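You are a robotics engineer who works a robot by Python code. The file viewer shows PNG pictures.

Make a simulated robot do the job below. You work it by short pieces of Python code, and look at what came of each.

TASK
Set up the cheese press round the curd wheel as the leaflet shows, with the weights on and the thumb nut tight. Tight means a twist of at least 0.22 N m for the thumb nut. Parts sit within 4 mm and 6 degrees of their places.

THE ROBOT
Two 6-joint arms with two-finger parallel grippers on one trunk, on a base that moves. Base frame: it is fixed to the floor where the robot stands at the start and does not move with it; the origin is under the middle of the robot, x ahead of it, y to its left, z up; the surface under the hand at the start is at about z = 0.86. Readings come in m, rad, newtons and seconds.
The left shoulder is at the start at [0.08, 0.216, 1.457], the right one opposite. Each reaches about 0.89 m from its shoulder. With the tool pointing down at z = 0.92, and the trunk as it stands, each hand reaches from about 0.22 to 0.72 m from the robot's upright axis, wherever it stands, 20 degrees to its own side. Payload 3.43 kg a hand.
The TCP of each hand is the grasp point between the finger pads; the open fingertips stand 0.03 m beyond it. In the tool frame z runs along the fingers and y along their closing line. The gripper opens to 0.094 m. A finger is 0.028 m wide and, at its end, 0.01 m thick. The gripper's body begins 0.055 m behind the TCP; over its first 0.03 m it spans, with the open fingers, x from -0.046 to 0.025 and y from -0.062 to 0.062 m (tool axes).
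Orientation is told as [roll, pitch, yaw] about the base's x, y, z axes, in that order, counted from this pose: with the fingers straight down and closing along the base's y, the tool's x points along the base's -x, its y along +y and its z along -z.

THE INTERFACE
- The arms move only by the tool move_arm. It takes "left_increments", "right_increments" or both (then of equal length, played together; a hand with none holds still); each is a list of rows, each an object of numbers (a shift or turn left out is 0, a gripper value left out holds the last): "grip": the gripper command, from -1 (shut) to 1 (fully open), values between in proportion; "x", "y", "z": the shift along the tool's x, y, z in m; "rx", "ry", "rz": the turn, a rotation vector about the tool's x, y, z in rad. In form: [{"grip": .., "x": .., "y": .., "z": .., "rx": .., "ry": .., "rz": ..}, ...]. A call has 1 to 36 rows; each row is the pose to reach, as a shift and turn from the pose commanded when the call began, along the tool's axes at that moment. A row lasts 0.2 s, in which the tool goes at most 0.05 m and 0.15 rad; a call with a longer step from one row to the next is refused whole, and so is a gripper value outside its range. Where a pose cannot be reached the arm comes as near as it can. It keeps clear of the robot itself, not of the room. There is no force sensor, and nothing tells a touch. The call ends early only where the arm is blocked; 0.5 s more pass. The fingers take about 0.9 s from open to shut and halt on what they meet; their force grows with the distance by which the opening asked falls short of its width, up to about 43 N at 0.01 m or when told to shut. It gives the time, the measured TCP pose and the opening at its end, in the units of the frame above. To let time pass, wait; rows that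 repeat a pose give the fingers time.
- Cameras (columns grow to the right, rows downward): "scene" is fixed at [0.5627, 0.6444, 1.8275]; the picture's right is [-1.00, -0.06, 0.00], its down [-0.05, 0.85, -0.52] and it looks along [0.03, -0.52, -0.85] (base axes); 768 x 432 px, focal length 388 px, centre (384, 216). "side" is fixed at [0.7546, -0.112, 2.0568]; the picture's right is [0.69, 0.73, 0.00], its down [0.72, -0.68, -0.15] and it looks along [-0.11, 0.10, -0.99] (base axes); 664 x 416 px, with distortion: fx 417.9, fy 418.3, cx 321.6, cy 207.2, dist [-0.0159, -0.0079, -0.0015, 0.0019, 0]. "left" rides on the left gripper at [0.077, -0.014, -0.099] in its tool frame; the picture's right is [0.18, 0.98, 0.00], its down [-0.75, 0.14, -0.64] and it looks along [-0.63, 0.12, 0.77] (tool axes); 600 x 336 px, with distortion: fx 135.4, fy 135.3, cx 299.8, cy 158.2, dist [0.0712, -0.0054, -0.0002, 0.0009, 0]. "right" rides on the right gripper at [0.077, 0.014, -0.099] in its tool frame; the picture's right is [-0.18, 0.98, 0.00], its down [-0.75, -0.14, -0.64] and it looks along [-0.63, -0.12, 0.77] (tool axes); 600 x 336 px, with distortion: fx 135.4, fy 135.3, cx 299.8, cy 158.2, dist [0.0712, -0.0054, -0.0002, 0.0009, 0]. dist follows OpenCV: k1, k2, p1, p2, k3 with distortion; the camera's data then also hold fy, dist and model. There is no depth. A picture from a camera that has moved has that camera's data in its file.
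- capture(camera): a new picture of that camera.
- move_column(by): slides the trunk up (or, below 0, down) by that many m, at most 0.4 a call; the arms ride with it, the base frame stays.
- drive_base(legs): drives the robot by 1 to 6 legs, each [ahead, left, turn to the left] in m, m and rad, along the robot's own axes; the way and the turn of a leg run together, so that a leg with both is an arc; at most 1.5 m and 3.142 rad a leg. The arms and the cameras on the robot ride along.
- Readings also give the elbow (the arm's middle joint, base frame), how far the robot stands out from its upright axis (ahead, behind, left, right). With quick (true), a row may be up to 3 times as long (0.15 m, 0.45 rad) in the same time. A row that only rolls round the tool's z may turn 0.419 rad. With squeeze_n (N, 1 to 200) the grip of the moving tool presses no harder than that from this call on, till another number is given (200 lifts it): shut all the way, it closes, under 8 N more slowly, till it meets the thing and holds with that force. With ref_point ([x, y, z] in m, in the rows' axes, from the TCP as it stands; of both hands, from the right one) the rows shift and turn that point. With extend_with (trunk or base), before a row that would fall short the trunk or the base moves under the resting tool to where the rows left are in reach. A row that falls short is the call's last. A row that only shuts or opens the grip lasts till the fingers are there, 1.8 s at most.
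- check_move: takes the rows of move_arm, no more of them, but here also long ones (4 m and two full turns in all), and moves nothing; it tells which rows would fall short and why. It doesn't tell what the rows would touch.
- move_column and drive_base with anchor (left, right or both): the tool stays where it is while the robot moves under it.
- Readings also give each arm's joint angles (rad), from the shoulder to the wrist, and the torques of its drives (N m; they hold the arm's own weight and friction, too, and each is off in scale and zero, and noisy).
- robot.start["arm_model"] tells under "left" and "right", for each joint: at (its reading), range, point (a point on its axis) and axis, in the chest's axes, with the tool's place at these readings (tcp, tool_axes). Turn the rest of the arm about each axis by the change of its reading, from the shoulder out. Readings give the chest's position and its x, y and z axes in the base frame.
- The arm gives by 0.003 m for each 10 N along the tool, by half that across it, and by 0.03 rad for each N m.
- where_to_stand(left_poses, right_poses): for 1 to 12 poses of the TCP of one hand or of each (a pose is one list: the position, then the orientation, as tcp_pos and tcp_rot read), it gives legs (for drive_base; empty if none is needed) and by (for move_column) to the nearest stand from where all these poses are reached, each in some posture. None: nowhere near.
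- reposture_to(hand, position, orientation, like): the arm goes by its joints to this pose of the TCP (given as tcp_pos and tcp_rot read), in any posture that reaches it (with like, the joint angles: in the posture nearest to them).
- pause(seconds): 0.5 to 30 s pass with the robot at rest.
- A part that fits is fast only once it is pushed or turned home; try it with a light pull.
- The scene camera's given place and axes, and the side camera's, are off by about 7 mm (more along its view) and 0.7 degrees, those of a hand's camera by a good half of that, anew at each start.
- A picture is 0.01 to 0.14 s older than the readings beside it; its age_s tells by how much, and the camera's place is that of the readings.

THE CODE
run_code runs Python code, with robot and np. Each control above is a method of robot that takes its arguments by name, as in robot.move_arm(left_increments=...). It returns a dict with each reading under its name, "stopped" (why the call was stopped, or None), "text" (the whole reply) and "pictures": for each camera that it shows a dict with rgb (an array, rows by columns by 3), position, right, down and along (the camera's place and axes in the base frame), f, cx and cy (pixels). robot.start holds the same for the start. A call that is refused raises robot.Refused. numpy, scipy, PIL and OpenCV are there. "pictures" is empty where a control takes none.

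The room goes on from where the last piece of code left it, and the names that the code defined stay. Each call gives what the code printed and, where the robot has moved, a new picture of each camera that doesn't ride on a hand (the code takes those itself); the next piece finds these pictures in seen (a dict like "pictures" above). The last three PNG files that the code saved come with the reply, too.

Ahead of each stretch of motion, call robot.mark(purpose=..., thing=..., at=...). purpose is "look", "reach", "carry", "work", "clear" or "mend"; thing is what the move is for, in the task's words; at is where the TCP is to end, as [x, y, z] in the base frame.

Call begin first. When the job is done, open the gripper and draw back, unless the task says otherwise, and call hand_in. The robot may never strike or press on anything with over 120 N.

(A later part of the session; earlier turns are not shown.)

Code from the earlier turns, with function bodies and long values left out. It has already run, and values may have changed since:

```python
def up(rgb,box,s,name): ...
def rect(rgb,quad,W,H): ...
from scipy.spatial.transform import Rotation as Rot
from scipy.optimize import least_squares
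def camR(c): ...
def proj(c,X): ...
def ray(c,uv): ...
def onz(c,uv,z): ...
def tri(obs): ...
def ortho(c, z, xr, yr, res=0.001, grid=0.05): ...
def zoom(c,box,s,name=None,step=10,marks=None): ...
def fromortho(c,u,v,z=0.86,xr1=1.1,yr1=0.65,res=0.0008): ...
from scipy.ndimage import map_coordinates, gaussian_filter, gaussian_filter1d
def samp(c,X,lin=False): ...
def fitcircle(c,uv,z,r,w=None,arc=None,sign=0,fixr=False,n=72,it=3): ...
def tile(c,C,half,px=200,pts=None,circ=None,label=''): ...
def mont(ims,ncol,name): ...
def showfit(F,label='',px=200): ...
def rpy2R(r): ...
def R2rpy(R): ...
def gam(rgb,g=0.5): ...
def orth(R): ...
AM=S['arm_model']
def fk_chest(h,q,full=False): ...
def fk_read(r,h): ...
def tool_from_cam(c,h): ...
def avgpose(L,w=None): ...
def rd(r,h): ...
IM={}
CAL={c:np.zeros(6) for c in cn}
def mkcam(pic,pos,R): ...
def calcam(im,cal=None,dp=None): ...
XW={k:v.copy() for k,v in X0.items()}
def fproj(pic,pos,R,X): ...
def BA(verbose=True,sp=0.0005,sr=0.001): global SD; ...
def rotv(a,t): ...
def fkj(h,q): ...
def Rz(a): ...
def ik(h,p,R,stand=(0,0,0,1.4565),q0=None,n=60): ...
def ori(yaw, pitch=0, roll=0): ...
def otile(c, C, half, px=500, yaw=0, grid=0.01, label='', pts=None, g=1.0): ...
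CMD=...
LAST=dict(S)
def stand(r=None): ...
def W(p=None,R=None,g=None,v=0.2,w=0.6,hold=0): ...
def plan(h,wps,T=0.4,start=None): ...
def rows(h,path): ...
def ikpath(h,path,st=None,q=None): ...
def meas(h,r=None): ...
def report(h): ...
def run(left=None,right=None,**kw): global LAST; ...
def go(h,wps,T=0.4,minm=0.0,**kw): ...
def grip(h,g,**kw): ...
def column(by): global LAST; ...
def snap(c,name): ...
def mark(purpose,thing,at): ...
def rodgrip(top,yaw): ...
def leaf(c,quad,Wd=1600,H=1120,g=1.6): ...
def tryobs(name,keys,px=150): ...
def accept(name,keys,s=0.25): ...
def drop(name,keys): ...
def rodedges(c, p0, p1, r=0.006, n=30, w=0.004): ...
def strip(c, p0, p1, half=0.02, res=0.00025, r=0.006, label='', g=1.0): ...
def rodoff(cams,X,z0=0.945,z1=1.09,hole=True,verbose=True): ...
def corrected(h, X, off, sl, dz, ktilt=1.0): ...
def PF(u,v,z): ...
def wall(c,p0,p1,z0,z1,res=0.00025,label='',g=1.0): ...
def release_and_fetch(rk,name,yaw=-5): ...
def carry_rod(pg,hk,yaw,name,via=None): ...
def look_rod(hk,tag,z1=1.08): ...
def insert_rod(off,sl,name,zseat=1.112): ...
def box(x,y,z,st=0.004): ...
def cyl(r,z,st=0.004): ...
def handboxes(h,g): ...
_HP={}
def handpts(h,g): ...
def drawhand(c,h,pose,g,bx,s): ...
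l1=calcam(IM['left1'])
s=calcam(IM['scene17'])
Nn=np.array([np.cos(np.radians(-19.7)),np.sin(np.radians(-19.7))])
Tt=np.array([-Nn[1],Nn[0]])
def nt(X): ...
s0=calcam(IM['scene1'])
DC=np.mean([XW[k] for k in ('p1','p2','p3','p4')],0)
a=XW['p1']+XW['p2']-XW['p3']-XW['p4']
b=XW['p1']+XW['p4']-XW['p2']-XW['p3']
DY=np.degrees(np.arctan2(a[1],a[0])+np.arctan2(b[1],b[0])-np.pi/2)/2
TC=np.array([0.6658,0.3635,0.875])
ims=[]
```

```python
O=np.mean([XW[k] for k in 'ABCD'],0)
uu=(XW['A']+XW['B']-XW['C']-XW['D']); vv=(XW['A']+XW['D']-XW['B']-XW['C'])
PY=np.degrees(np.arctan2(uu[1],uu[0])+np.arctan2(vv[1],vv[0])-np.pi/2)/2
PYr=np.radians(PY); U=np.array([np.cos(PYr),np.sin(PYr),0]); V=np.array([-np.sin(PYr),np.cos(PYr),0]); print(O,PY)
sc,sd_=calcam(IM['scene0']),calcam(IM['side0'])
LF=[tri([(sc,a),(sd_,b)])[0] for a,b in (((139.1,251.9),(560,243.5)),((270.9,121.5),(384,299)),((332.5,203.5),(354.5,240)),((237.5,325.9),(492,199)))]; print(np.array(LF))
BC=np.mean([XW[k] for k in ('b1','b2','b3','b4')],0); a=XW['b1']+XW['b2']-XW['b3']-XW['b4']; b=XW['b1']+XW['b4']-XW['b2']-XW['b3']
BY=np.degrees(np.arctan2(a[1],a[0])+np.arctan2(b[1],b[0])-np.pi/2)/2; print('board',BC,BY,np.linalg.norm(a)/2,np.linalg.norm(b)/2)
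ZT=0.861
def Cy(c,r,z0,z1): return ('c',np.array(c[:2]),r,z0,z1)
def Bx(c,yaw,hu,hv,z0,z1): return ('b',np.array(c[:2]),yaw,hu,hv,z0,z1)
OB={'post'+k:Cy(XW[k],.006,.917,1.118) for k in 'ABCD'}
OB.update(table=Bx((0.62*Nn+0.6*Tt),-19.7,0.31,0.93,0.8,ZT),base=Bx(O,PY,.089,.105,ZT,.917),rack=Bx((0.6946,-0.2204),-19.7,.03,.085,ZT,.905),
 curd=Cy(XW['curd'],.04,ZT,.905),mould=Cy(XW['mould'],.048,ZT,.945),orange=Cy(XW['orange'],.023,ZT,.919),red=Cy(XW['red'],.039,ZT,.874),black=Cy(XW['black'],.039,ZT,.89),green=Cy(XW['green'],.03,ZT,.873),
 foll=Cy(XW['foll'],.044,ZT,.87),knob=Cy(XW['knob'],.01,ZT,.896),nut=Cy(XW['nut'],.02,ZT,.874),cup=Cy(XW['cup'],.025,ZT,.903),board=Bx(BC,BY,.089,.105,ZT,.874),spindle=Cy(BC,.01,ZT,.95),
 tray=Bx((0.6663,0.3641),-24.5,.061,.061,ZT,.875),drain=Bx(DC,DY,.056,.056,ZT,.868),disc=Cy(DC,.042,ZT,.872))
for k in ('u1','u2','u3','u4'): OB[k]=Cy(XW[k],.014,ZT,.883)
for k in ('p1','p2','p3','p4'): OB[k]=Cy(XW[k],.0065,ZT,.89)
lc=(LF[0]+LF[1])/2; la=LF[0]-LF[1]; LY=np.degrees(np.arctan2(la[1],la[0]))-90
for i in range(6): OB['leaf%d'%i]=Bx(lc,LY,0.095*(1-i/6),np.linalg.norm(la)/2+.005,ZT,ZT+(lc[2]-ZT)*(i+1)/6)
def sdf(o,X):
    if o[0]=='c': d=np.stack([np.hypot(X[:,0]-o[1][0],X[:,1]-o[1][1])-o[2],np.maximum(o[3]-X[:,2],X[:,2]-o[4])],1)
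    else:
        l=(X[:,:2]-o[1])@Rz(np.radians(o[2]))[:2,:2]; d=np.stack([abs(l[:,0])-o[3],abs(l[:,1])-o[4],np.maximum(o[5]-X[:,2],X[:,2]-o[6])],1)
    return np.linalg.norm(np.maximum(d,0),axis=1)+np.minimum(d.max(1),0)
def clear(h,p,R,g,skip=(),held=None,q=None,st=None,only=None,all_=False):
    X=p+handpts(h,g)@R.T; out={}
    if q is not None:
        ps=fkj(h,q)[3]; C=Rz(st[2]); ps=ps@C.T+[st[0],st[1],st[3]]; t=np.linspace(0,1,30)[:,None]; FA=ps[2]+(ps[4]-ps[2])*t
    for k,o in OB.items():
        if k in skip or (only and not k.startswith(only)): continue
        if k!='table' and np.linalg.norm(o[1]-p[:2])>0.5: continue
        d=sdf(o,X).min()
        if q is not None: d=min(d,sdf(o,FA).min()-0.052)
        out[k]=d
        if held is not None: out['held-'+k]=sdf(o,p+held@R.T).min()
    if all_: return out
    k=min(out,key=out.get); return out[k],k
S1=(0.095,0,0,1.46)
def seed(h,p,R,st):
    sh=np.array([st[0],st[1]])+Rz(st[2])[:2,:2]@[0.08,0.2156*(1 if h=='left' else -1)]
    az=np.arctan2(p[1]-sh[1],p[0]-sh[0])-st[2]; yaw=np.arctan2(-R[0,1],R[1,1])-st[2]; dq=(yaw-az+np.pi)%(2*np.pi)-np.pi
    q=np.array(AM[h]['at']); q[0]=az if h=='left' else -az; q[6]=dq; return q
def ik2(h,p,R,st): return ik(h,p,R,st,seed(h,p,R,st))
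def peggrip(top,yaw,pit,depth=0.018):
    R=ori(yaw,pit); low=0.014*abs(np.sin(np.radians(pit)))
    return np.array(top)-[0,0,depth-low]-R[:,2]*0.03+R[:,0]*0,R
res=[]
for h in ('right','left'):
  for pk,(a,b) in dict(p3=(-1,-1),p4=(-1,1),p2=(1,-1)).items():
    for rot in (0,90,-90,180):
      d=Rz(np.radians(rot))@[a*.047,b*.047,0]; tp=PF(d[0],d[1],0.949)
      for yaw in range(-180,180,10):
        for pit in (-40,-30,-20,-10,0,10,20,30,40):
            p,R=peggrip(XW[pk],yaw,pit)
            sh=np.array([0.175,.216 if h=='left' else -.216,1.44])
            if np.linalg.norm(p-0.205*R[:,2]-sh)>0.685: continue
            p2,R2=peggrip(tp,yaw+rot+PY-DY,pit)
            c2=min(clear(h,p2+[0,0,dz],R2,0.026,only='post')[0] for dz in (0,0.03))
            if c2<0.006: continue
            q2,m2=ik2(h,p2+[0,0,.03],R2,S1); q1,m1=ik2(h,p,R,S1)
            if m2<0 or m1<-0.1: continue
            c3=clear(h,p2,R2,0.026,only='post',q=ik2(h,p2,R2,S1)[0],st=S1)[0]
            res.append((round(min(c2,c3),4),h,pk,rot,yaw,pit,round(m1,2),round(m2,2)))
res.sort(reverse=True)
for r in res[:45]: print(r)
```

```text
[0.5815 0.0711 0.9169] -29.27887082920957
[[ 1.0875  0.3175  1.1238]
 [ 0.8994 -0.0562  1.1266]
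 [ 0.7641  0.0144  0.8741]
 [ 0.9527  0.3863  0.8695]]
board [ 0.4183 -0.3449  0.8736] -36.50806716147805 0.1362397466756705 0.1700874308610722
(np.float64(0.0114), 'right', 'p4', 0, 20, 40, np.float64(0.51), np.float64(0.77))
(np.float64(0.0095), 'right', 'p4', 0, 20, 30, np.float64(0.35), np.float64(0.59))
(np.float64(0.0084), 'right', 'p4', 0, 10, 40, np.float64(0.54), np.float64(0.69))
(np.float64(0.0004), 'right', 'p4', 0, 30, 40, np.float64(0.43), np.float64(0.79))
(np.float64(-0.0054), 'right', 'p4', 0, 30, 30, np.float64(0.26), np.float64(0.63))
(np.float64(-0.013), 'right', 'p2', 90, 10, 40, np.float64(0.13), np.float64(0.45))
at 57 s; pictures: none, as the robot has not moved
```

```python
def plate_eval(h,pk,rot,yaw,pit,st,xoff=0.0):
    a,b=dict(p3=(-1,-1),p4=(-1,1),p2=(1,-1),p1=(1,1))[pk]
    d=Rz(np.radians(rot))@[a*.047,b*.047,0]; tp=PF(d[0],d[1],0.949)
    p,R=peggrip(XW[pk],yaw,pit); p2,R2=peggrip(tp,yaw+rot+PY-DY,pit)
    q2,m2=ik2(h,p2,R2,st); q1,m1=ik2(h,p,R,st)
    A=[clear(h,p2+[0,0,dz],R2,g,only='post',q=q2,st=st,all_=True) for dz,g in ((0,0.024),(0.02,0.013))]
    c={k[4:]:round(min(x[k] for x in A)*1e3) for k in A[0]}
    c1=clear(h,p,R,0.03,skip=(pk,'drain','disc','table'))
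    return c,(round(c1[0]*1e3),c1[1]),round(m1,2),round(m2,2)
for st in ((0.095,0,0,1.46),(0.095,0,0,1.50)):
  for pit in (25,30,35,40,45):
    for yaw in (10,15,20,25): print(st[3],pit,yaw,plate_eval('right','p4',0,yaw,pit,st))
print('steep, from the front')
for h,pk,yaws in (('right','p3',(-5,-15,-25,-35,-45,-55,-65,-75)),('left','p3',(-35,-45,-55,-65,-75)),('left','p4',(-25,-15,-5,5,15)),('right','p4',(-25,-15,-5,5))):
  for pit in (40,50):
    for yaw in yaws: print(h,pk,pit,yaw,plate_eval(h,pk,0,yaw,pit,S1))
```

```text
64(0.66))
1.46 30 20 ({'A': 94, 'B': 113, 'C': 11, 'D': 10}, (11, 'u4'), np.float64(0.35), np.float64(0.68))
1.46 30 25 ({'A': 93, 'B': 110, 'C': 3, 'D': 12}, (10, 'u4'), np.float64(0.31), np.float64(0.7))
1.46 35 10 ({'A': 98, 'B': 122, 'C': 30, 'D': 8}, (14, 'u4'), np.float64(0.48), np.float64(0.7))
1.46 35 15 ({'A': 96, 'B': 118, 'C': 23, 'D': 10}, (12, 'u4'), np.float64(0.47), np.float64(0.74))
1.46 35 20 ({'A': 95, 'B': 114, 'C': 16, 'D': 12}, (10, 'u4'), np.float64(0.45), np.float64(0.77))
1.46 35 25 ({'A': 93, 'B': 110, 'C': 7, 'D': 12}, (9, 'u4'), np.float64(0.41), np.float64(0.79))
1.46 40 10 ({'A': 99, 'B': 126, 'C': 29, 'D': 9}, (11, 'rack'), np.float64(0.54), np.float64(0.77))
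1.46 40 15 ({'A': 97, 'B': 120, 'C': 21, 'D': 11}, (6, 'rack'), np.float64(0.53), np.float64(0.82))
1.46 40 20 ({'A': 95, 'B': 115, 'C': 14, 'D': 12}, (5, 'rack'), np.float64(0.51), np.float64(0.86))
1.46 40 25 ({'A': 94, 'B': 110, 'C': 11, 'D': 12}, (5, 'rack'), np.float64(0.47), np.float64(0.89))
1.46 45 10 ({'A': 99, 'B': 129, 'C': 29, 'D': 11}, (4, 'rack'), np.float64(0.57), np.float64(0.84))
1.46 45 15 ({'A': 98, 'B': 123, 'C': 20, 'D': 13}, (0, 'rack'), np.float64(0.56), np.float64(0.9))
1.46 45 20 ({'A': 96, 'B': 117, 'C': 11, 'D': 13}, (-5, 'rack'), np.float64(0.54), np.float64(0.91))
1.46 45 25 ({'A': 95, 'B': 111, 'C': 5, 'D': 12}, (-8, 'rack'), np.float64(0.51), np.float64(0.89))
1.5 25 10 ({'A': 97, 'B': 117, 'C': 20, 'D': 5}, (17, 'u4'), np.float64(-1.01), np.float64(0.68))
1.5 25 15 ({'A': 95, 'B': 115, 'C': 15, 'D': 6}, (15, 'u4'), np.float64(-1.01), np.float64(0.7))
1.5 25 20 ({'A': 94, 'B': 113, 'C': 9, 'D': 8}, (13, 'u4'), np.float64(-1.02), np.float64(0.72))
1.5 25 25 ({'A': 92, 'B': 110, 'C': 3, 'D': 10}, (12, 'u4'), np.float64(-1.02), np.float64(0.73))
1.5 30 10 ({'A': 97, 'B': 120, 'C': 27, 'D': 6}, (16, 'u4'), np.float64(-1.16), np.float64(0.75))
1.5 30 15 ({'A': 96, 'B': 116, 'C': 20, 'D': 8}, (13, 'u4'), np.float64(-1.17), np.float64(0.77))
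1.5 30 20 ({'A': 94, 'B': 113, 'C': 12, 'D': 10}, (11, 'u4'), np.float64(-1.01), np.float64(0.8))
1.5 30 25 ({'A': 93, 'B': 110, 'C': 4, 'D': 12}, (10, 'u4'), np.float64(-1.2), np.float64(0.82))
1.5 35 10 ({'A': 98, 'B': 122, 'C': 30, 'D': 8}, (14, 'u4'), np.float64(0.07), np.float64(0.81))
1.5 35 15 ({'A': 96, 'B': 118, 'C': 23, 'D': 10}, (12, 'u4'), np.float64(0.04), np.float64(0.85))
1.5 35 20 ({'A': 95, 'B': 114, 'C': 17, 'D': 12}, (10, 'u4'), np.float64(-0.05), np.float64(0.89))
1.5 35 25 ({'A': 93, 'B': 110, 'C': 7, 'D': 12}, (9, 'u4'), np.float64(-1.08), np.float64(0.92))
1.5 40 10 ({'A': 99, 'B': 126, 'C': 29, 'D': 9}, (11, 'rack'), np.float64(0.21), np.float64(0.88))
1.5 40 15 ({'A': 97, 'B': 120, 'C': 21, 'D': 11}, (6, 'rack'), np.float64(0.19), np.float64(0.93))
1.5 40 20 ({'A': 95, 'B': 115, 'C': 14, 'D': 12}, (5, 'rack'), np.float64(0.14), np.float64(0.97))
1.5 40 25 ({'A': 94, 'B': 110, 'C': 11, 'D': 12}, (5, 'rack'), np.float64(0.04), np.float64(1.01))
1.5 45 10 ({'A': 99, 'B': 129, 'C': 29, 'D': 11}, (4, 'rack'), np.float64(0.26), np.float64(0.9))
1.5 45 15 ({'A': 98, 'B': 123, 'C': 20, 'D': 13}, (0, 'rack'), np.float64(0.24), np.float64(0.93))
1.5 45 20 ({'A': 96, 'B': 117, 'C': 11, 'D': 13}, (-5, 'rack'), np.float64(0.2), np.float64(0.96))
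1.5 45 25 ({'A': 95, 'B': 111, 'C': 5, 'D': 12}, (-8, 'rack'), np.float64(0.12), np.float64(0.99))
steep, from the front
right p3 40 -5 ({'A': 150, 'B': 92, 'C': -6, 'D': 98}, (4, 'rack'), np.float64(0.84), np.float64(0.59))
right p3 40 -15 ({'A': 147, 'B': 95, 'C': -6, 'D': 90}, (8, 'rack'), np.float64(0.81), np.float64(0.48))
right p3 40 -25 ({'A': 145, 'B': 98, 'C': -1, 'D': 79}, (7, 'rack'), np.float64(0.74), np.float64(0.37))
right p3 40 -35 ({'A': 144, 'B': 102, 'C': 2, 'D': 68}, (4, 'rack'), np.float64(0.64), np.float64(0.28))
right p3 40 -45 ({'A': 142, 'B': 104, 'C': 4, 'D': 59}, (2, 'rack'), np.float64(0.48), np.float64(0.19))
right p3 40 -55 ({'A': 139, 'B': 103, 'C': 5, 'D': 48}, (0, 'rack'), np.float64(0.22), np.float64(-1.46))
right p3 40 -65 ({'A': 128, 'B': 99, 'C': 8, 'D': 32}, (0, 'rack'), np.float64(-1.02), np.float64(-1.31))
right p3 40 -75 ({'A': 117, 'B': 96, 'C': 12, 'D': 16}, (1, 'rack'), np.float64(-1.03), np.float64(-1.15))
right p3 50 -5 ({'A': 152, 'B': 94, 'C': -6, 'D': 100}, (-1, 'rack'), np.float64(0.86), np.float64(0.68))
right p3 50 -15 ({'A': 149, 'B': 96, 'C': -6, 'D': 97}, (1, 'rack'), np.float64(0.82), np.float64(0.53))
right p3 50 -25 ({'A': 147, 'B': 100, 'C': -1, 'D': 86}, (1, 'rack'), np.float64(0.74), np.float64(0.4))
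right p3 50 -35 ({'A': 145, 'B': 104, 'C': 2, 'D': 72}, (-1, 'rack'), np.float64(0.61), np.float64(0.29))
right p3 50 -45 ({'A': 144, 'B': 106, 'C': 4, 'D': 60}, (-4, 'rack'), np.float64(0.42), np.float64(0.19))
right p3 50 -55 ({'A': 141, 'B': 105, 'C': 7, 'D': 48}, (-4, 'rack'), np.float64(-1.0), np.float64(-1.39))
right p3 50 -65 ({'A': 135, 'B': 101, 'C': 11, 'D': 32}, (-4, 'rack'), np.float64(-1.03), np.float64(-1.25))
right p3 50 -75 ({'A': 122, 'B': 98, 'C': 13, 'D': 14}, (-3, 'rack'), np.float64(-1.05), np.float64(-1.08))
left p3 40 -35 ({'A': 144, 'B': 102, 'C': 2, 'D': 68}, (4, 'rack'), np.float64(-1.02), np.float64(0.49))
left p3 40 -45 ({'A': 142, 'B': 104, 'C': 4, 'D': 59}, (2, 'rack'), np.float64(-1.05), np.float64(0.52))
left p3 40 -55 ({'A': 139, 'B': 103, 'C': 5, 'D': 48}, (0, 'rack'), np.float64(-1.07), np.float64(0.56))
left p3 40 -65 ({'A': 128, 'B': 99, 'C': 8, 'D': 32}, (0, 'rack'), np.float64(-1.11), np.float64(0.6))
left p3 40 -75 ({'A': 117, 'B': 96, 'C': 12, 'D': 16}, (1, 'rack'), np.float64(-1.1), np.float64(0.48))
left p3 50 -35 ({'A': 145, 'B': 104, 'C': 2, 'D': 72}, (-1, 'rack'), np.float64(-1.01), np.float64(0.53))
left p3 50 -45 ({'A': 144, 'B': 106, 'C': 4, 'D': 60}, (-4, 'rack'), np.float64(-1.11), np.float64(0.55))
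left p3 50 -55 ({'A': 141, 'B': 105, 'C': 7, 'D': 48}, (-4, 'rack'), np.float64(-1.17), np.float64(0.6))
left p3 50 -65 ({'A': 135, 'B': 101, 'C': 11, 'D': 32}, (-4, 'rack'), np.float64(-1.12), np.float64(0.66))
left p3 50 -75 ({'A': 122, 'B': 98, 'C': 13, 'D': 14}, (-3, 'rack'), np.float64(-1.12), np.float64(0.53))
left p4 40 -25 ({'A': 101, 'B': 144, 'C': 71, 'D': 1}, (24, 'u4'), np.float64(-1.02), np.float64(0.54))
left p4 40 -15 ({'A': 104, 'B': 143, 'C': 62, 'D': 4}, (21, 'u4'), np.float64(-1.05), np.float64(0.52))
left p4 40 -5 ({'A': 104, 'B': 140, 'C': 52, 'D': 5}, (16, 'rack'), np.float64(-1.07), np.float64(0.53))
left p4 40 5 ({'A': 101, 'B': 131, 'C': 38, 'D': 7}, (6, 'rack'), np.float64(-1.1), np.float64(0.54))
left p4 40 15 ({'A': 97, 'B': 120, 'C': 21, 'D': 11}, (5, 'rack'), np.float64(-1.1), np.float64(0.58))
left p4 50 -25 ({'A': 102, 'B': 145, 'C': 76, 'D': 1}, (15, 'u3'), np.float64(-1.02), np.float64(0.57))
left p4 50 -15 ({'A': 106, 'B': 145, 'C': 63, 'D': 4}, (14, 'u3'), np.float64(-1.14), np.float64(0.55))
left p4 50 -5 ({'A': 106, 'B': 142, 'C': 52, 'D': 6}, (3, 'rack'), np.float64(-1.15), np.float64(0.55))
left p4 50 5 ({'A': 102, 'B': 139, 'C': 38, 'D': 10}, (-4, 'rack'), np.float64(-1.12), np.float64(0.57))
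left p4 50 15 ({'A': 99, 'B': 126, 'C': 20, 'D': 13}, (-16, 'rack'), np.float64(-1.11), np.float64(0.61))
right p4 40 -25 ({'A': 101, 'B': 144, 'C': 71, 'D': 1}, (24, 'u4'), np.float64(0.21), np.float64(0.45))
right p4 40 -15 ({'A': 104, 'B': 143, 'C': 62, 'D': 4}, (21, 'u4'), np.float64(0.4), np.float64(0.54))
right p4 40 -5 ({'A': 104, 'B': 140, 'C': 52, 'D': 5}, (18, 'u4'), np.float64(0.49), np.float64(0.63))
right p4 40 5 ({'A': 101, 'B': 131, 'C': 38, 'D': 7}, (15, 'u4'), np.float64(0.53), np.float64(0.73))
right p4 50 -25 ({'A': 102, 'B': 145, 'C': 76, 'D': 1}, (19, 'u3'), np.float64(0.21), np.float64(0.48))
right p4 50 -15 ({'A': 106, 'B': 145, 'C': 63, 'D': 4}, (14, 'u3'), np.float64(0.43), np.float64(0.59))
right p4 50 -5 ({'A': 106, 'B': 142, 'C': 52, 'D': 6}, (14, 'rack'), np.float64(0.54), np.float64(0.71))
right p4 50 5 ({'A': 102, 'B': 139, 'C': 38, 'D': 10}, (3, 'rack'), np.float64(0.58), np.float64(0.84))
at 57 s; pictures: none, as the robot has not moved
```

```python
def edgepts(c,p0,p1,w=0.004,n=25,sign=0):
    p0=np.array(p0);p1=np.array(p1);a=(p1-p0)/np.linalg.norm(p1-p0); nn=np.array([-a[1],a[0],0]); out=[]
    for t in np.linspace(0,1,n):
        X=p0+(p1-p0)*t; s=np.linspace(-w,w,41); I=np.mean([samp(c,X+a*da+nn*s[:,None]) for da in (-.0015,0,.0015)],0)
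        G=gaussian_filter1d(I,1.5,axis=0,order=1); g=np.linalg.norm(G,axis=1) if sign==0 else sign*G.sum(1)
        j=int(np.clip(g.argmax(),1,39)); den=g[j-1]-2*g[j]+g[j+1]; dj=np.clip(0.5*(g[j-1]-g[j+1])/den,-1,1) if abs(den)>1e-9 else 0
        out.append((t,s[j]+dj*(s[1]-s[0])))
    out=np.array(out); L=np.linalg.norm(p1-p0)
    f=least_squares(lambda p:p[0]+p[1]*(out[:,0]-.5)*L-out[:,1],[np.median(out[:,1]),0],loss='cauchy',f_scale=0.0002,x_scale=[1e-3,1e-2])
    return f.x[0],np.degrees(f.x[1]),np.median(abs(f.fun))
def sqedges(c,C,yaw,hu,hv,zt,zb,frac=0.75,w=0.003,verbose=True):
    # outer silhouette of a box: top edge on the far sides, bottom edge on the near ones
    R=Rz(np.radians(yaw)); out={}
    for nm,n,t,h,l in (('+u',R[:,0],-R[:,1],hu,hv),('-u',-R[:,0],R[:,1],hu,hv),('+v',R[:,1],R[:,0],hv,hu),('-v',-R[:,1],-R[:,0],hv,hu)):
        m=np.array([C[0],C[1],0])+n*h; near=(c['position']-m)@n>0; m[2]=zb if near else zt
        o,a,r=edgepts(c,m-t*l*frac,m+t*l*frac,w); out[nm]=(o,a,r)
        if verbose: print('  ',nm,'near' if near else 'far','out %.1f ang %.2f rms %.2f'%(o*1e3,a,r*1e3))
    return out
TC=np.array([0.6663,0.3641,0]); TY=-24.5
for n in ('side1','scene1','right10','right13','left1'):
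    print(n); sqedges(calcam(IM[n]),TC,TY,.061,.061,.875,ZT)
def checkpath(h,path,st=None,skip=(),held=None,q=None,verbose=True):
    st=st or stand(); ms,qs=ikpath(h,path,st,q); worst={}
    for i,((p,R,g),qq) in enumerate(zip(path,qs)):
        for k,v in clear(h,p,R,g,skip,held,qq,st,all_=True).items():
            if k not in worst or v<worst[k][0]: worst[k]=(v,i)
    w=sorted(worst.items(),key=lambda x:x[1][0])[:7]
    if verbose: print(h,len(path),'rows; ik margin %.2f at %d;'%(ms.min(),ms.argmin()),' '.join('%s %.0f@%d'%(k,v[0]*1e3,v[1]) for k,v in w))
    return ms,qs,worst
SG=0.080
Rt=Rz(np.radians(TY)); pt=TC+Rt[:,0]*SG+[0,0,ZT+0.032]
for cz in (1.44,1.45,1.46,1.47):
    st=(0.095,0,0,cz)
    for y0 in (TY,TY+180):
        Rg=ori(y0); y1=y0+(180+PY-TY if y0==TY else -180+PY-TY)
        print(cz,y0,[round(ik2('left',p,R,st)[1],2) for p,R in ((pt,Rg),(PF(-SG-.14,0,.962),ori(y1)),(PF(-SG-.07,0,.962),ori(y1)),(PF(-SG,0,.962),ori(y1)))])
```

```text
side1
   +u near out 0.9 ang -0.07 rms 0.20
   -u far out 0.3 ang -0.41 rms 0.18
   +v far out -0.6 ang -0.31 rms 0.10
   -v near out 1.6 ang -0.20 rms 0.20
scene1
   +u far out -1.1 ang -0.30 rms 0.15
   -u near out 1.4 ang -0.22 rms 0.14
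   +v near out 0.3 ang -0.32 rms 0.21
   -v far out -0.1 ang -0.03 rms 0.11
right10
   +u far out -0.6 ang -1.08 rms 0.27
   -u near out 2.1 ang -0.38 rms 0.25
   +v far out 0.0 ang -0.08 rms 0.27
   -v near out 2.4 ang -0.07 rms 0.04
right13
   +u far out -0.9 ang -0.89 rms 0.63
   -u far out -0.0 ang 2.07 rms 0.48
   +v far out 1.7 ang -0.99 rms 0.17
   -v near out 2.5 ang 0.03 rms 0.01
left1
   +u far out 2.2 ang -0.20 rms 0.24
   -u near out 2.3 ang 0.02 rms 0.13
   +v far out -0.6 ang 0.34 rms 1.33
   -v near out 2.3 ang -0.17 rms 0.11
1.44 -24.5 [np.float64(0.32), np.float64(0.07), np.float64(0.03), np.float64(0.04)]
1.44 155.5 [np.float64(0.32), np.float64(0.07), np.float64(0.03), np.float64(0.04)]
1.45 -24.5 [np.float64(0.24), np.float64(0.1), np.float64(0.07), np.float64(0.07)]
1.45 155.5 [np.float64(0.24), np.float64(0.1), np.float64(0.07), np.float64(0.07)]
1.46 -24.5 [np.float64(0.12), np.float64(0.14), np.float64(0.1), np.float64(0.07)]
1.46 155.5 [np.float64(0.12), np.float64(0.14), np.float64(0.1), np.float64(0.1)]
1.47 -24.5 [np.float64(-1.0), np.float64(0.17), np.float64(0.12), np.float64(0.07)]
1.47 155.5 [np.float64(-1.0), np.float64(0.17), np.float64(0.13), np.float64(0.13)]
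at 57 s; pictures: none, as the robot has not moved
```

```python
ZT=0.860; OB['table']=Bx((0.62*Nn+0.6*Tt),-19.7,0.31,0.93,0.8,ZT)
ln=np.array([np.cos(np.radians(LY)),np.sin(np.radians(LY)),0])
for i in range(6):
    f=0.155*(1-i/6); OB['leaf%d'%i]=Bx(lc+ln*(0.04-f)/2,LY,(0.04+f)/2,np.linalg.norm(la)/2+.003,ZT,ZT+(lc[2]-ZT)*(i+1)/6)
PP,RP=peggrip(XW['p4'],17,35)
park=PP+[-0.02,-0.008,0.065]
p0=CMD['right'][0].copy()
path=plan('right',[W([p0[0],p0[1],1.175],v=0.15),W([0.55,-0.10,1.165],v=0.2),W(park+[-0.095,0,0.05],RP,0.03,v=0.2)],start=(p0,CMD['right'][1],0.026))
checkpath('right',path)
for dx in (0,0.05,0.095): print(clear('right',park+[dx-0.095,0,0],RP,0.03),clear('left',CMD['left'][0]+[dx,0,-.05],CMD['left'][1],0.079))
print(ik2('left',CMD['left'][0]+[0.095,0,-.05],CMD['left'][1],(0.095,0,0,1.45)))
```

```text
right 14 rows; ik margin 0.08 at 3; postC 6@0 postB 30@8 rack 82@13 u3 105@13 leaf2 119@13 base 119@11 u4 122@13
(np.float64(0.03188319063124612), 'rack') (np.float64(0.07770216121253797), 'cup')
(np.float64(0.03418364657352767), 'rack') (np.float64(0.05873970812733984), 'cup')
(np.float64(0.054382843938140746), 'u4') (np.float64(0.05534353452431218), 'cup')
(array([ 0.45  ,  0.1148,  0.    ,  1.8852,  0.1145, -1.9095, -0.8434]), np.float64(0.09761076843486127))
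at 57 s; pictures: none, as the robot has not moved
```

```python
mark('clear','fourth post',park+[-0.095,0,0.05])
grip('right',0.026)
run(right=path)
mark('reach','cup',[XW['cup'][0],XW['cup'][1],0.906])
column(-0.05)
def drive(leg):
    global LAST
    b={h:meas(h) for h in CMD}; s0=stand(); r0=LAST
    LAST=robot.drive_base(legs=[leg]); print(LAST['text'])
    s1=stand(); print(s0,s1)
    for h in CMD:
        a=meas(h); dR=Rz(Rot.from_matrix(a[1]@b[h][1].T).as_rotvec()[2])
        print(h,'moved',a[0]-b[h][0],Rot.from_matrix(a[1]@b[h][1].T).as_rotvec())
    dyaw=np.mean([Rot.from_matrix(meas(h)[1]@b[h][1].T).as_rotvec()[2] for h in CMD]+[s1[2]-s0[2]])
    dR=Rz(dyaw); t=np.mean([meas(h)[0]-dR@b[h][0] for h in CMD],0); t[2]=0
    for h in CMD: CMD[h][0]=dR@CMD[h][0]+t; CMD[h][1]=dR@CMD[h][1]; report(h)
drive([0.095,0,0])
c=snap('right','right20'); l=snap('left','left20')
zoom(c,(0,0,600,336),2,'a.png',step=50,marks=proj(c,np.array(list(XW.values()))))
zoom(l,(0,0,600,336),2,'b.png',step=50,marks=proj(l,np.array(list(XW.values()))))
```

```text
right t=57.8 tcp [0.4768 0.0282 1.1159] err mm [ 0.1 -0.9  0.5] mrad [ 1.5 -1.5 -1.6] w 0.0264 tq [0.37, 12.38, -1.64, 6.9, -0.01, 0.49, -0.03] chest z 1.4991
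right t=61.1 tcp [ 0.7016 -0.1282  1.0193] err mm [-0.1  0.9 -0.2] mrad [-0.9 -0.6  3.2] w 0.0303 tq [-0.6, 17.83, -1.8, 8.2, 0.05, 0.68, 0.06] chest z 1.4991
left t=62.3 tcp [0.4506 0.3716 0.9899] err mm [ 0.6  1.6 -0.1] mrad [3.2 2.6 0.2] w 0.0753 tq [-0.95, 11.96, 0.91, 8.31, 0.09, 0.39, 0.05] chest z 1.4524
right t=62.3 tcp [ 0.7012 -0.1272  0.9703] err mm [-0.5  1.9  0.8] mrad [-0.5 -2.6  2.6] w 0.0303 tq [-0.32, 18.0, -1.83, 8.07, 0.12, 0.61, -0.06] chest z 1.4524
t: 64.0
left_tcp_pos: [0.5428, 0.3714, 0.9899]
left_tcp_rot: [0.002, -0.135, -0.434]
left_gripper_width: 0.0753
left_joint angles: [0.452, 0.113, 0.0, 1.878, 0.11, -1.904, -0.848]
left_joint torques: [-0.96, 12.23, 0.52, 9.07, 0.09, 0.42, 0.01]
left_elbow: [0.2472, 0.249, 1.0985]
right_tcp_pos: [0.7951, -0.1277, 0.9702]
right_tcp_rot: [0.001, -0.612, 0.304]
right_gripper_width: 0.0303
right_joint angles: [-0.103, 0.45, 0.0, 1.22, 0.127, -1.072, -0.223]
right_joint torques: [-0.42, 17.99, -1.59, 7.92, 0.13, 0.77, 0.04]
right_elbow: [0.367, -0.1932, 1.1438]
trunk travel left (down, up): [-0.784, 0.056]
robot x, y, heading: [0.0935, -0.0011, 0.002]
stands out: [0.733, 0.377, 0.435, 0.304]
chest position: [0.0938, -0.0002, 1.4522]
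chest axes: [[1.0, 0.0017, 0.0017], [-0.0017, 1.0, -0.0001], [-0.0017, 0.0001, 1.0]]
(0.0001, 0.0013, np.float64(0.0), 1.4524) (0.0938, -0.0002, np.float64(0.0016999983623361729), 1.4522)
left moved [ 0.0923 -0.     -0.    ] [-0.0002  0.0004  0.0019]
right moved [ 0.0938 -0.0004 -0.0001] [0.0005 0.0014 0.0036]
left t=64.0 tcp [0.5429 0.3716 0.9899] err mm [ 0.4  2.1 -0.1] mrad [ 3.1  3.1 -0.3] w 0.0753 tq [-0.96, 12.23, 0.52, 9.07, 0.09, 0.42, 0.01] chest z 1.4522
right t=64.0 tcp [ 0.795  -0.1276  0.9702] err mm [-0.4  1.4  0.7] mrad [ 0.1 -1.2  3.7] w 0.0303 tq [-0.42, 17.99, -1.59, 7.92, 0.13, 0.77, 0.04] chest z 1.4522
at 64 s; pictures: scene, side, a.png, b.png
```

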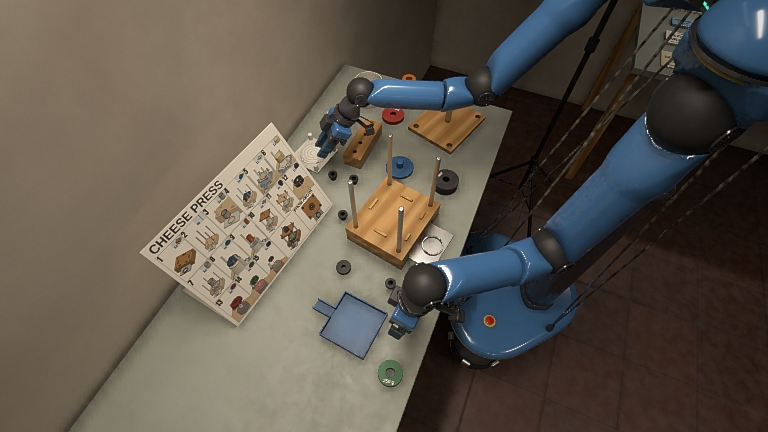

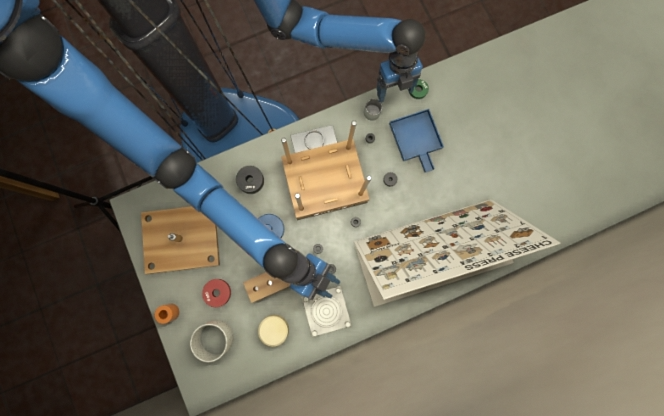

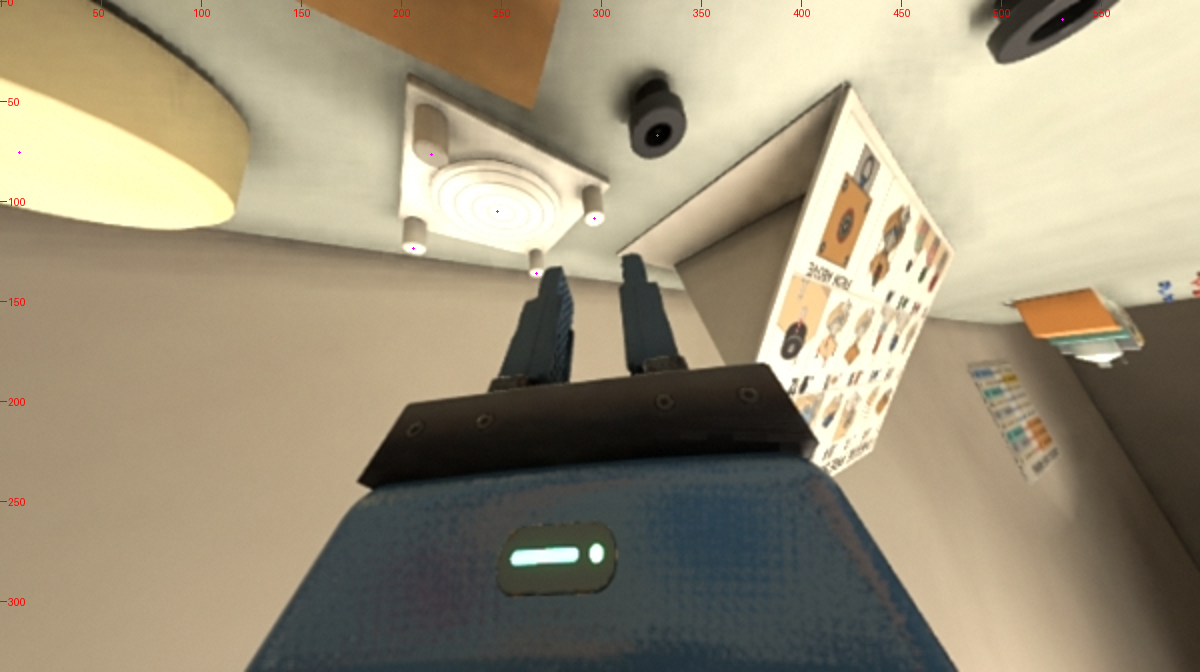

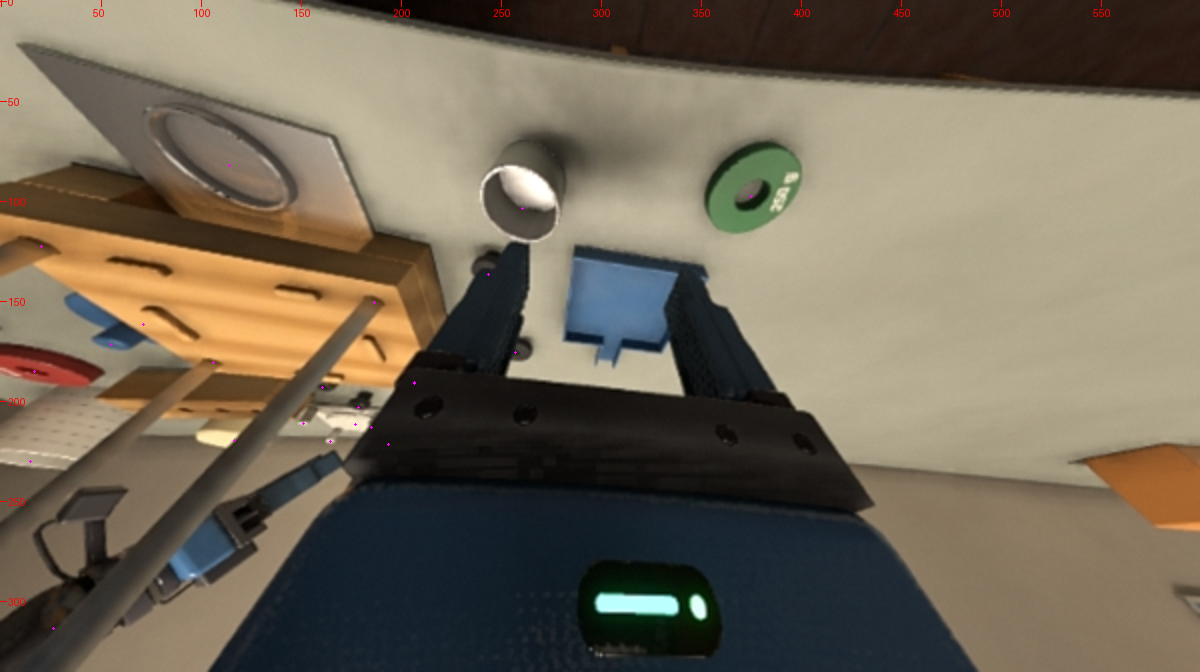

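```python
ims=tryobs('left20','cup green ring',300)+tryobs('right20','u4 p1 p2 p3 p4',300)
mont(ims,4,'a.png')
X=XW['ring']
mont([otile(calcam(IM[n]),X,0.045,450,PY,grid=0.005,label=n,g=g) for n,g in (('left20',.8),('left0',1.5),('left1',.8),('right17',1.5),('scene1',1),('side1',1))],3,'b.png')
drawhand(l,'right',meas('right'),0.03,(0,215,190,336),6).save('c.png')
```

```text
at 64 s; pictures: a.png, b.png, c.png
```

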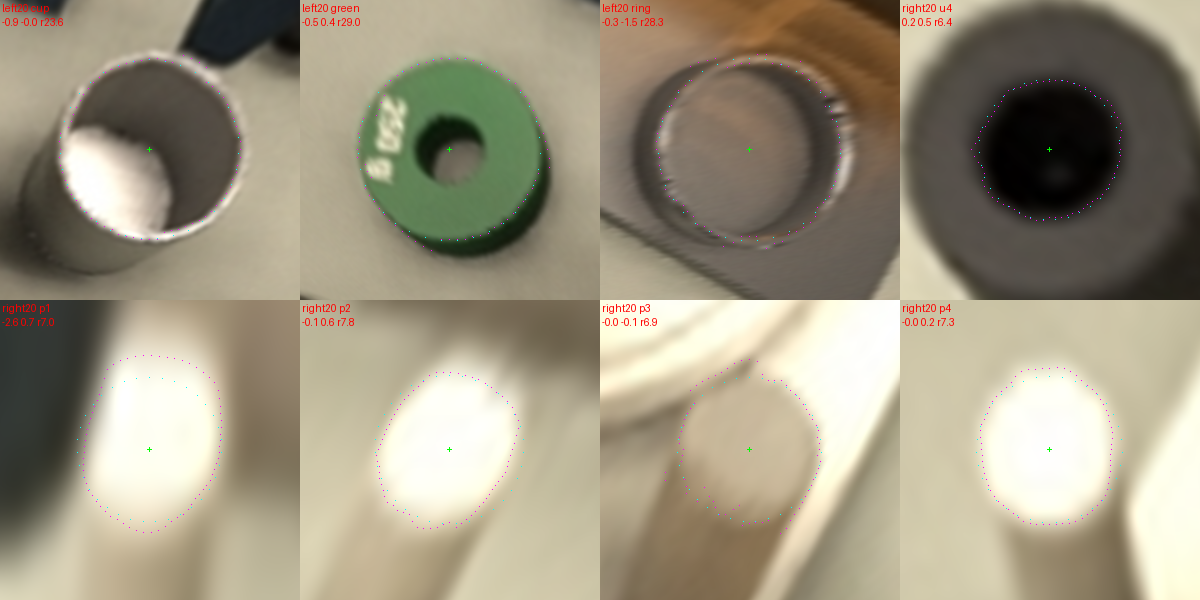

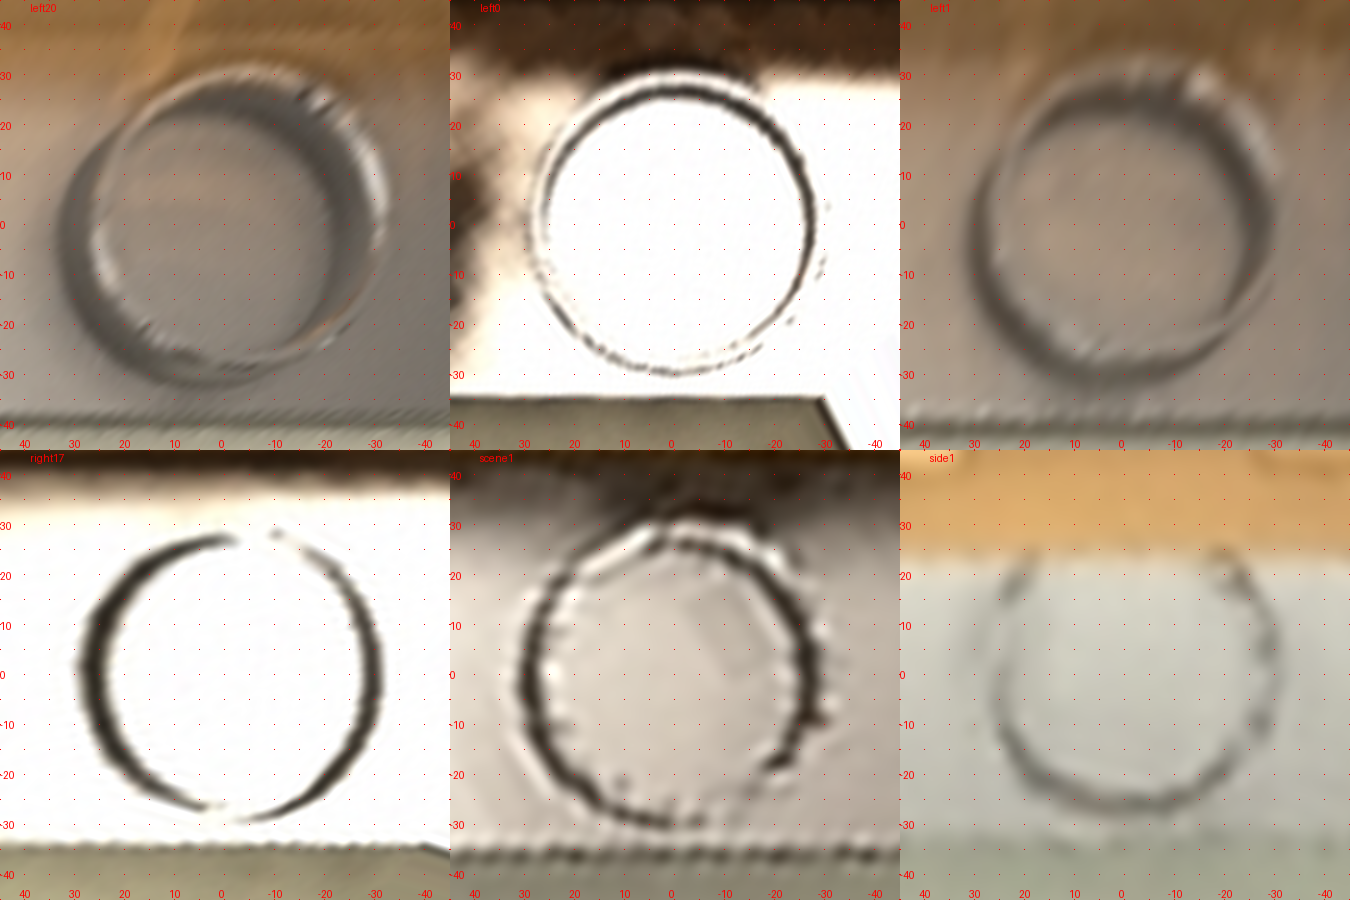

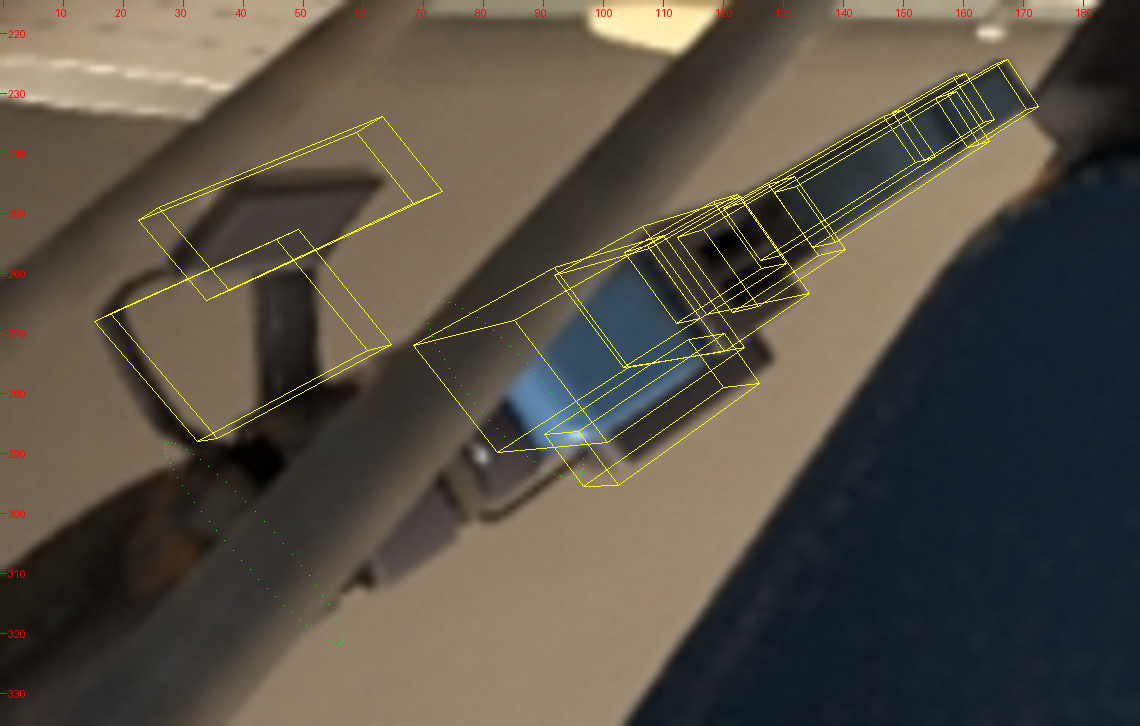

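```python
accept('left20','cup green',0.3); accept('right20','u4 p2 p3 p4',0.3)
o=BA(False); print({k:XW[k] for k in ('cup','ring','p4','A','C')},CAL)
def handboxes(h,g):
    sy=1 if h=='right' else -1; a=g/2; B=[]
    for s in (-1,1):
        B+=[((-.014,.014),sorted((s*a,s*(a+.011))),(.008,.03)),((-.014,.014),sorted((s*a,s*(a+.02))),(-.04,.008)),((-.018,.018),sorted((s*a,s*(a+.024))),(-.062,-.04))]
    B+=[((-.023,.023),(-.048,.048),(-.074,-.054)),((-.025,.025),(-.054,.054),(-.097,-.072)),((-.047,-.023),(-.017,.017),(-.095,-.06))]
    B+=[((.072,.102),(sy*.016-.016,sy*.016+.016),(-.125,-.093)),((.035,.083),(sy*.01-.014,sy*.01+.014),(-.139,-.112))]
    return B
_HP.clear()
O=np.mean([XW[k] for k in 'ABCD'],0)
CMD['left'][0]=CMD['left'][0]+[0.0003,0.0015,0]; CMD['right'][0]=CMD['right'][0]+[-0.0003,0.001,0.0008]
Rc=ori(PY,6); pc=np.array([XW['cup'][0],XW['cup'][1],0.889])-0.015*Rc[:,2]
path=plan('left',[W(pc+[0,0,0.045],Rc,0.07,v=0.15),W(pc,v=0.08)]); checkpath('left',path)
mark('reach','cup',pc)
run(left=path)
grip('left',0.0,squeeze_n=15)
l=snap('left','left21')
w=LAST['left_gripper_width']; assert 0.045<w<0.053
ringc=PF(-0.1263,0,0); pr_=pc+ringc-[XW['cup'][0],XW['cup'][1],0]+[0,0,0.005]
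held=(cyl(0.025,(0.86,0.902))+[XW['cup'][0],XW['cup'][1],0]-pc)@Rc
path=plan('left',[W(pc+[0,0,0.035],v=0.1),W(PF(-0.15,0.13,pc[2]+0.04),v=0.16),W(PF(-0.155,0.05,pc[2]+0.04),v=0.16),W(pr_+[0,0,0.032],v=0.12),W(pr_+[0,0,0.011],v=0.06)])
ms,qs,wo=checkpath('left',path,skip=('cup',),held=held)
assert min(v[0] for k,v in wo.items() if k!='held-table')>0.005 and ms.min()>0.01
mark('carry','cup',pr_)
run(left=path)
l2=snap('left','left22'); s=snap('scene','scene22')
mont([zoom(l,(200,40,400,200),4),zoom(l2,(200,40,400,200),4)],2,'a.png')
```

```text
{'cup': array([0.5244, 0.321 , 0.9019]), 'ring': array([0.4709, 0.1338, 0.8706]), 'p4': array([ 0.8332, -0.1159,  0.8898]), 'A': array([0.6823, 0.112 , 0.9169]), 'C': array([0.4807, 0.0303, 0.9169])} {'side': array([ 0.0034, -0.002 ,  0.0041,  0.0026, -0.004 ,  0.0016]), 'scene': array([ 0.0059, -0.0057, -0.0022, -0.0052,  0.0066,  0.0022]), 'left': array([-0.0012, -0.0019,  0.0051,  0.0027, -0.0011, -0.0043]), 'right': array([ 0.0024,  0.0031, -0.0002, -0.0034,  0.0002,  0.0039])}
left 8 rows; ik margin 0.11 at 0; cup 10@7 table 13@7 tray 31@7 u1 52@6 green 74@7 base 76@5 postD 96@4
left t=65.9 tcp [0.5251 0.3225 0.904 ] err mm [2.1 0.7 0. ] mrad [-0.6  1.9  0.2] w 0.07 tq [-1.09, 10.06, 1.25, 10.02, 0.08, 0.24, -0.01] chest z 1.4524
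left t=70.6 tcp [0.5247 0.3221 0.9042] err mm [1.7 0.4 0.2] mrad [-1.   5.6  0.5] w 0.0 tq [-0.75, 9.13, 1.01, 10.23, 0.06, 0.23, 0.03] chest z 1.4524
Traceback (most recent call last):
  File "code41", line 20, in <module>
    w=LAST['left_gripper_width']; assert 0.045<w<0.053
                                         ^^^^^^^^^^^^^
AssertionError
at 71 s; pictures: scene, side
```

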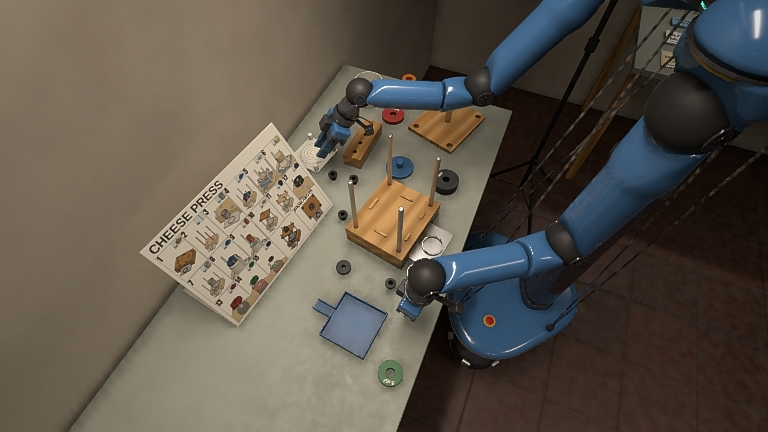

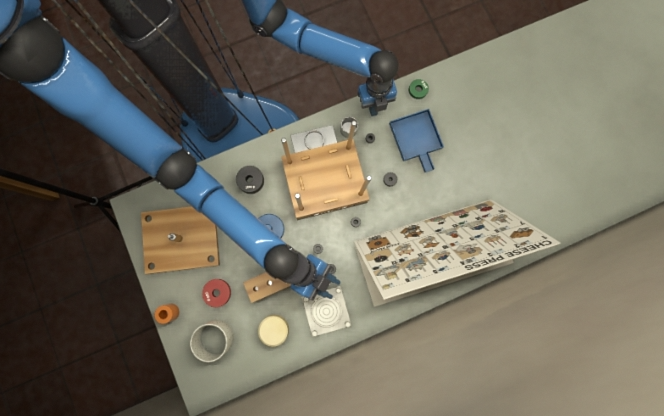

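```python
print(LAST['text'])
l=snap('left','left21b'); s=snap('scene','scene21'); d=snap('side','side21')
mont([zoom(calcam(IM['left21']),(0,0,600,220),2,step=50),zoom(l,(0,0,600,220),2,step=50)],1,'a.png')
mont([zoom(d,(310,70,410,160),8),zoom(s,(370,220,470,330),8)],2,'b.png')
```

```text
t: 70.6
left_tcp_pos: [0.5248, 0.3228, 0.9043]
left_tcp_rot: [-0.004, -0.099, -0.51]
left_gripper_width: 0.0
left_joint angles: [0.339, -0.014, 0.0, 1.758, 0.079, -1.679, -0.84]
left_joint torques: [-0.75, 9.13, 1.01, 10.23, 0.06, 0.23, 0.03]
left_elbow: [0.2059, 0.2262, 1.091]
right_tcp_pos: [0.7987, -0.1264, 0.9685]
right_tcp_rot: [-0.001, -0.61, 0.301]
right_gripper_width: 0.0303
right_joint angles: [-0.103, 0.45, 0.0, 1.22, 0.127, -1.072, -0.223]
right_joint torques: [0.38, 18.14, -1.52, 7.76, 0.13, 0.67, -0.02]
right_elbow: [0.364, -0.1971, 1.142]
left joints allow a turn about the tool's z of: [2.094, -3.84]
trunk travel left (down, up): [-0.784, 0.056]
robot x, y, heading: [0.0938, -0.0012, 0.002]
stands out: [0.735, 0.377, 0.382, 0.304]
chest position: [0.0965, -0.0009, 1.4524]
chest axes: [[1.0, 0.0016, -0.0003], [-0.0016, 1.0, 0.0], [0.0003, 0.0, 1.0]]
at 71 s; pictures: a.png, b.png
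```

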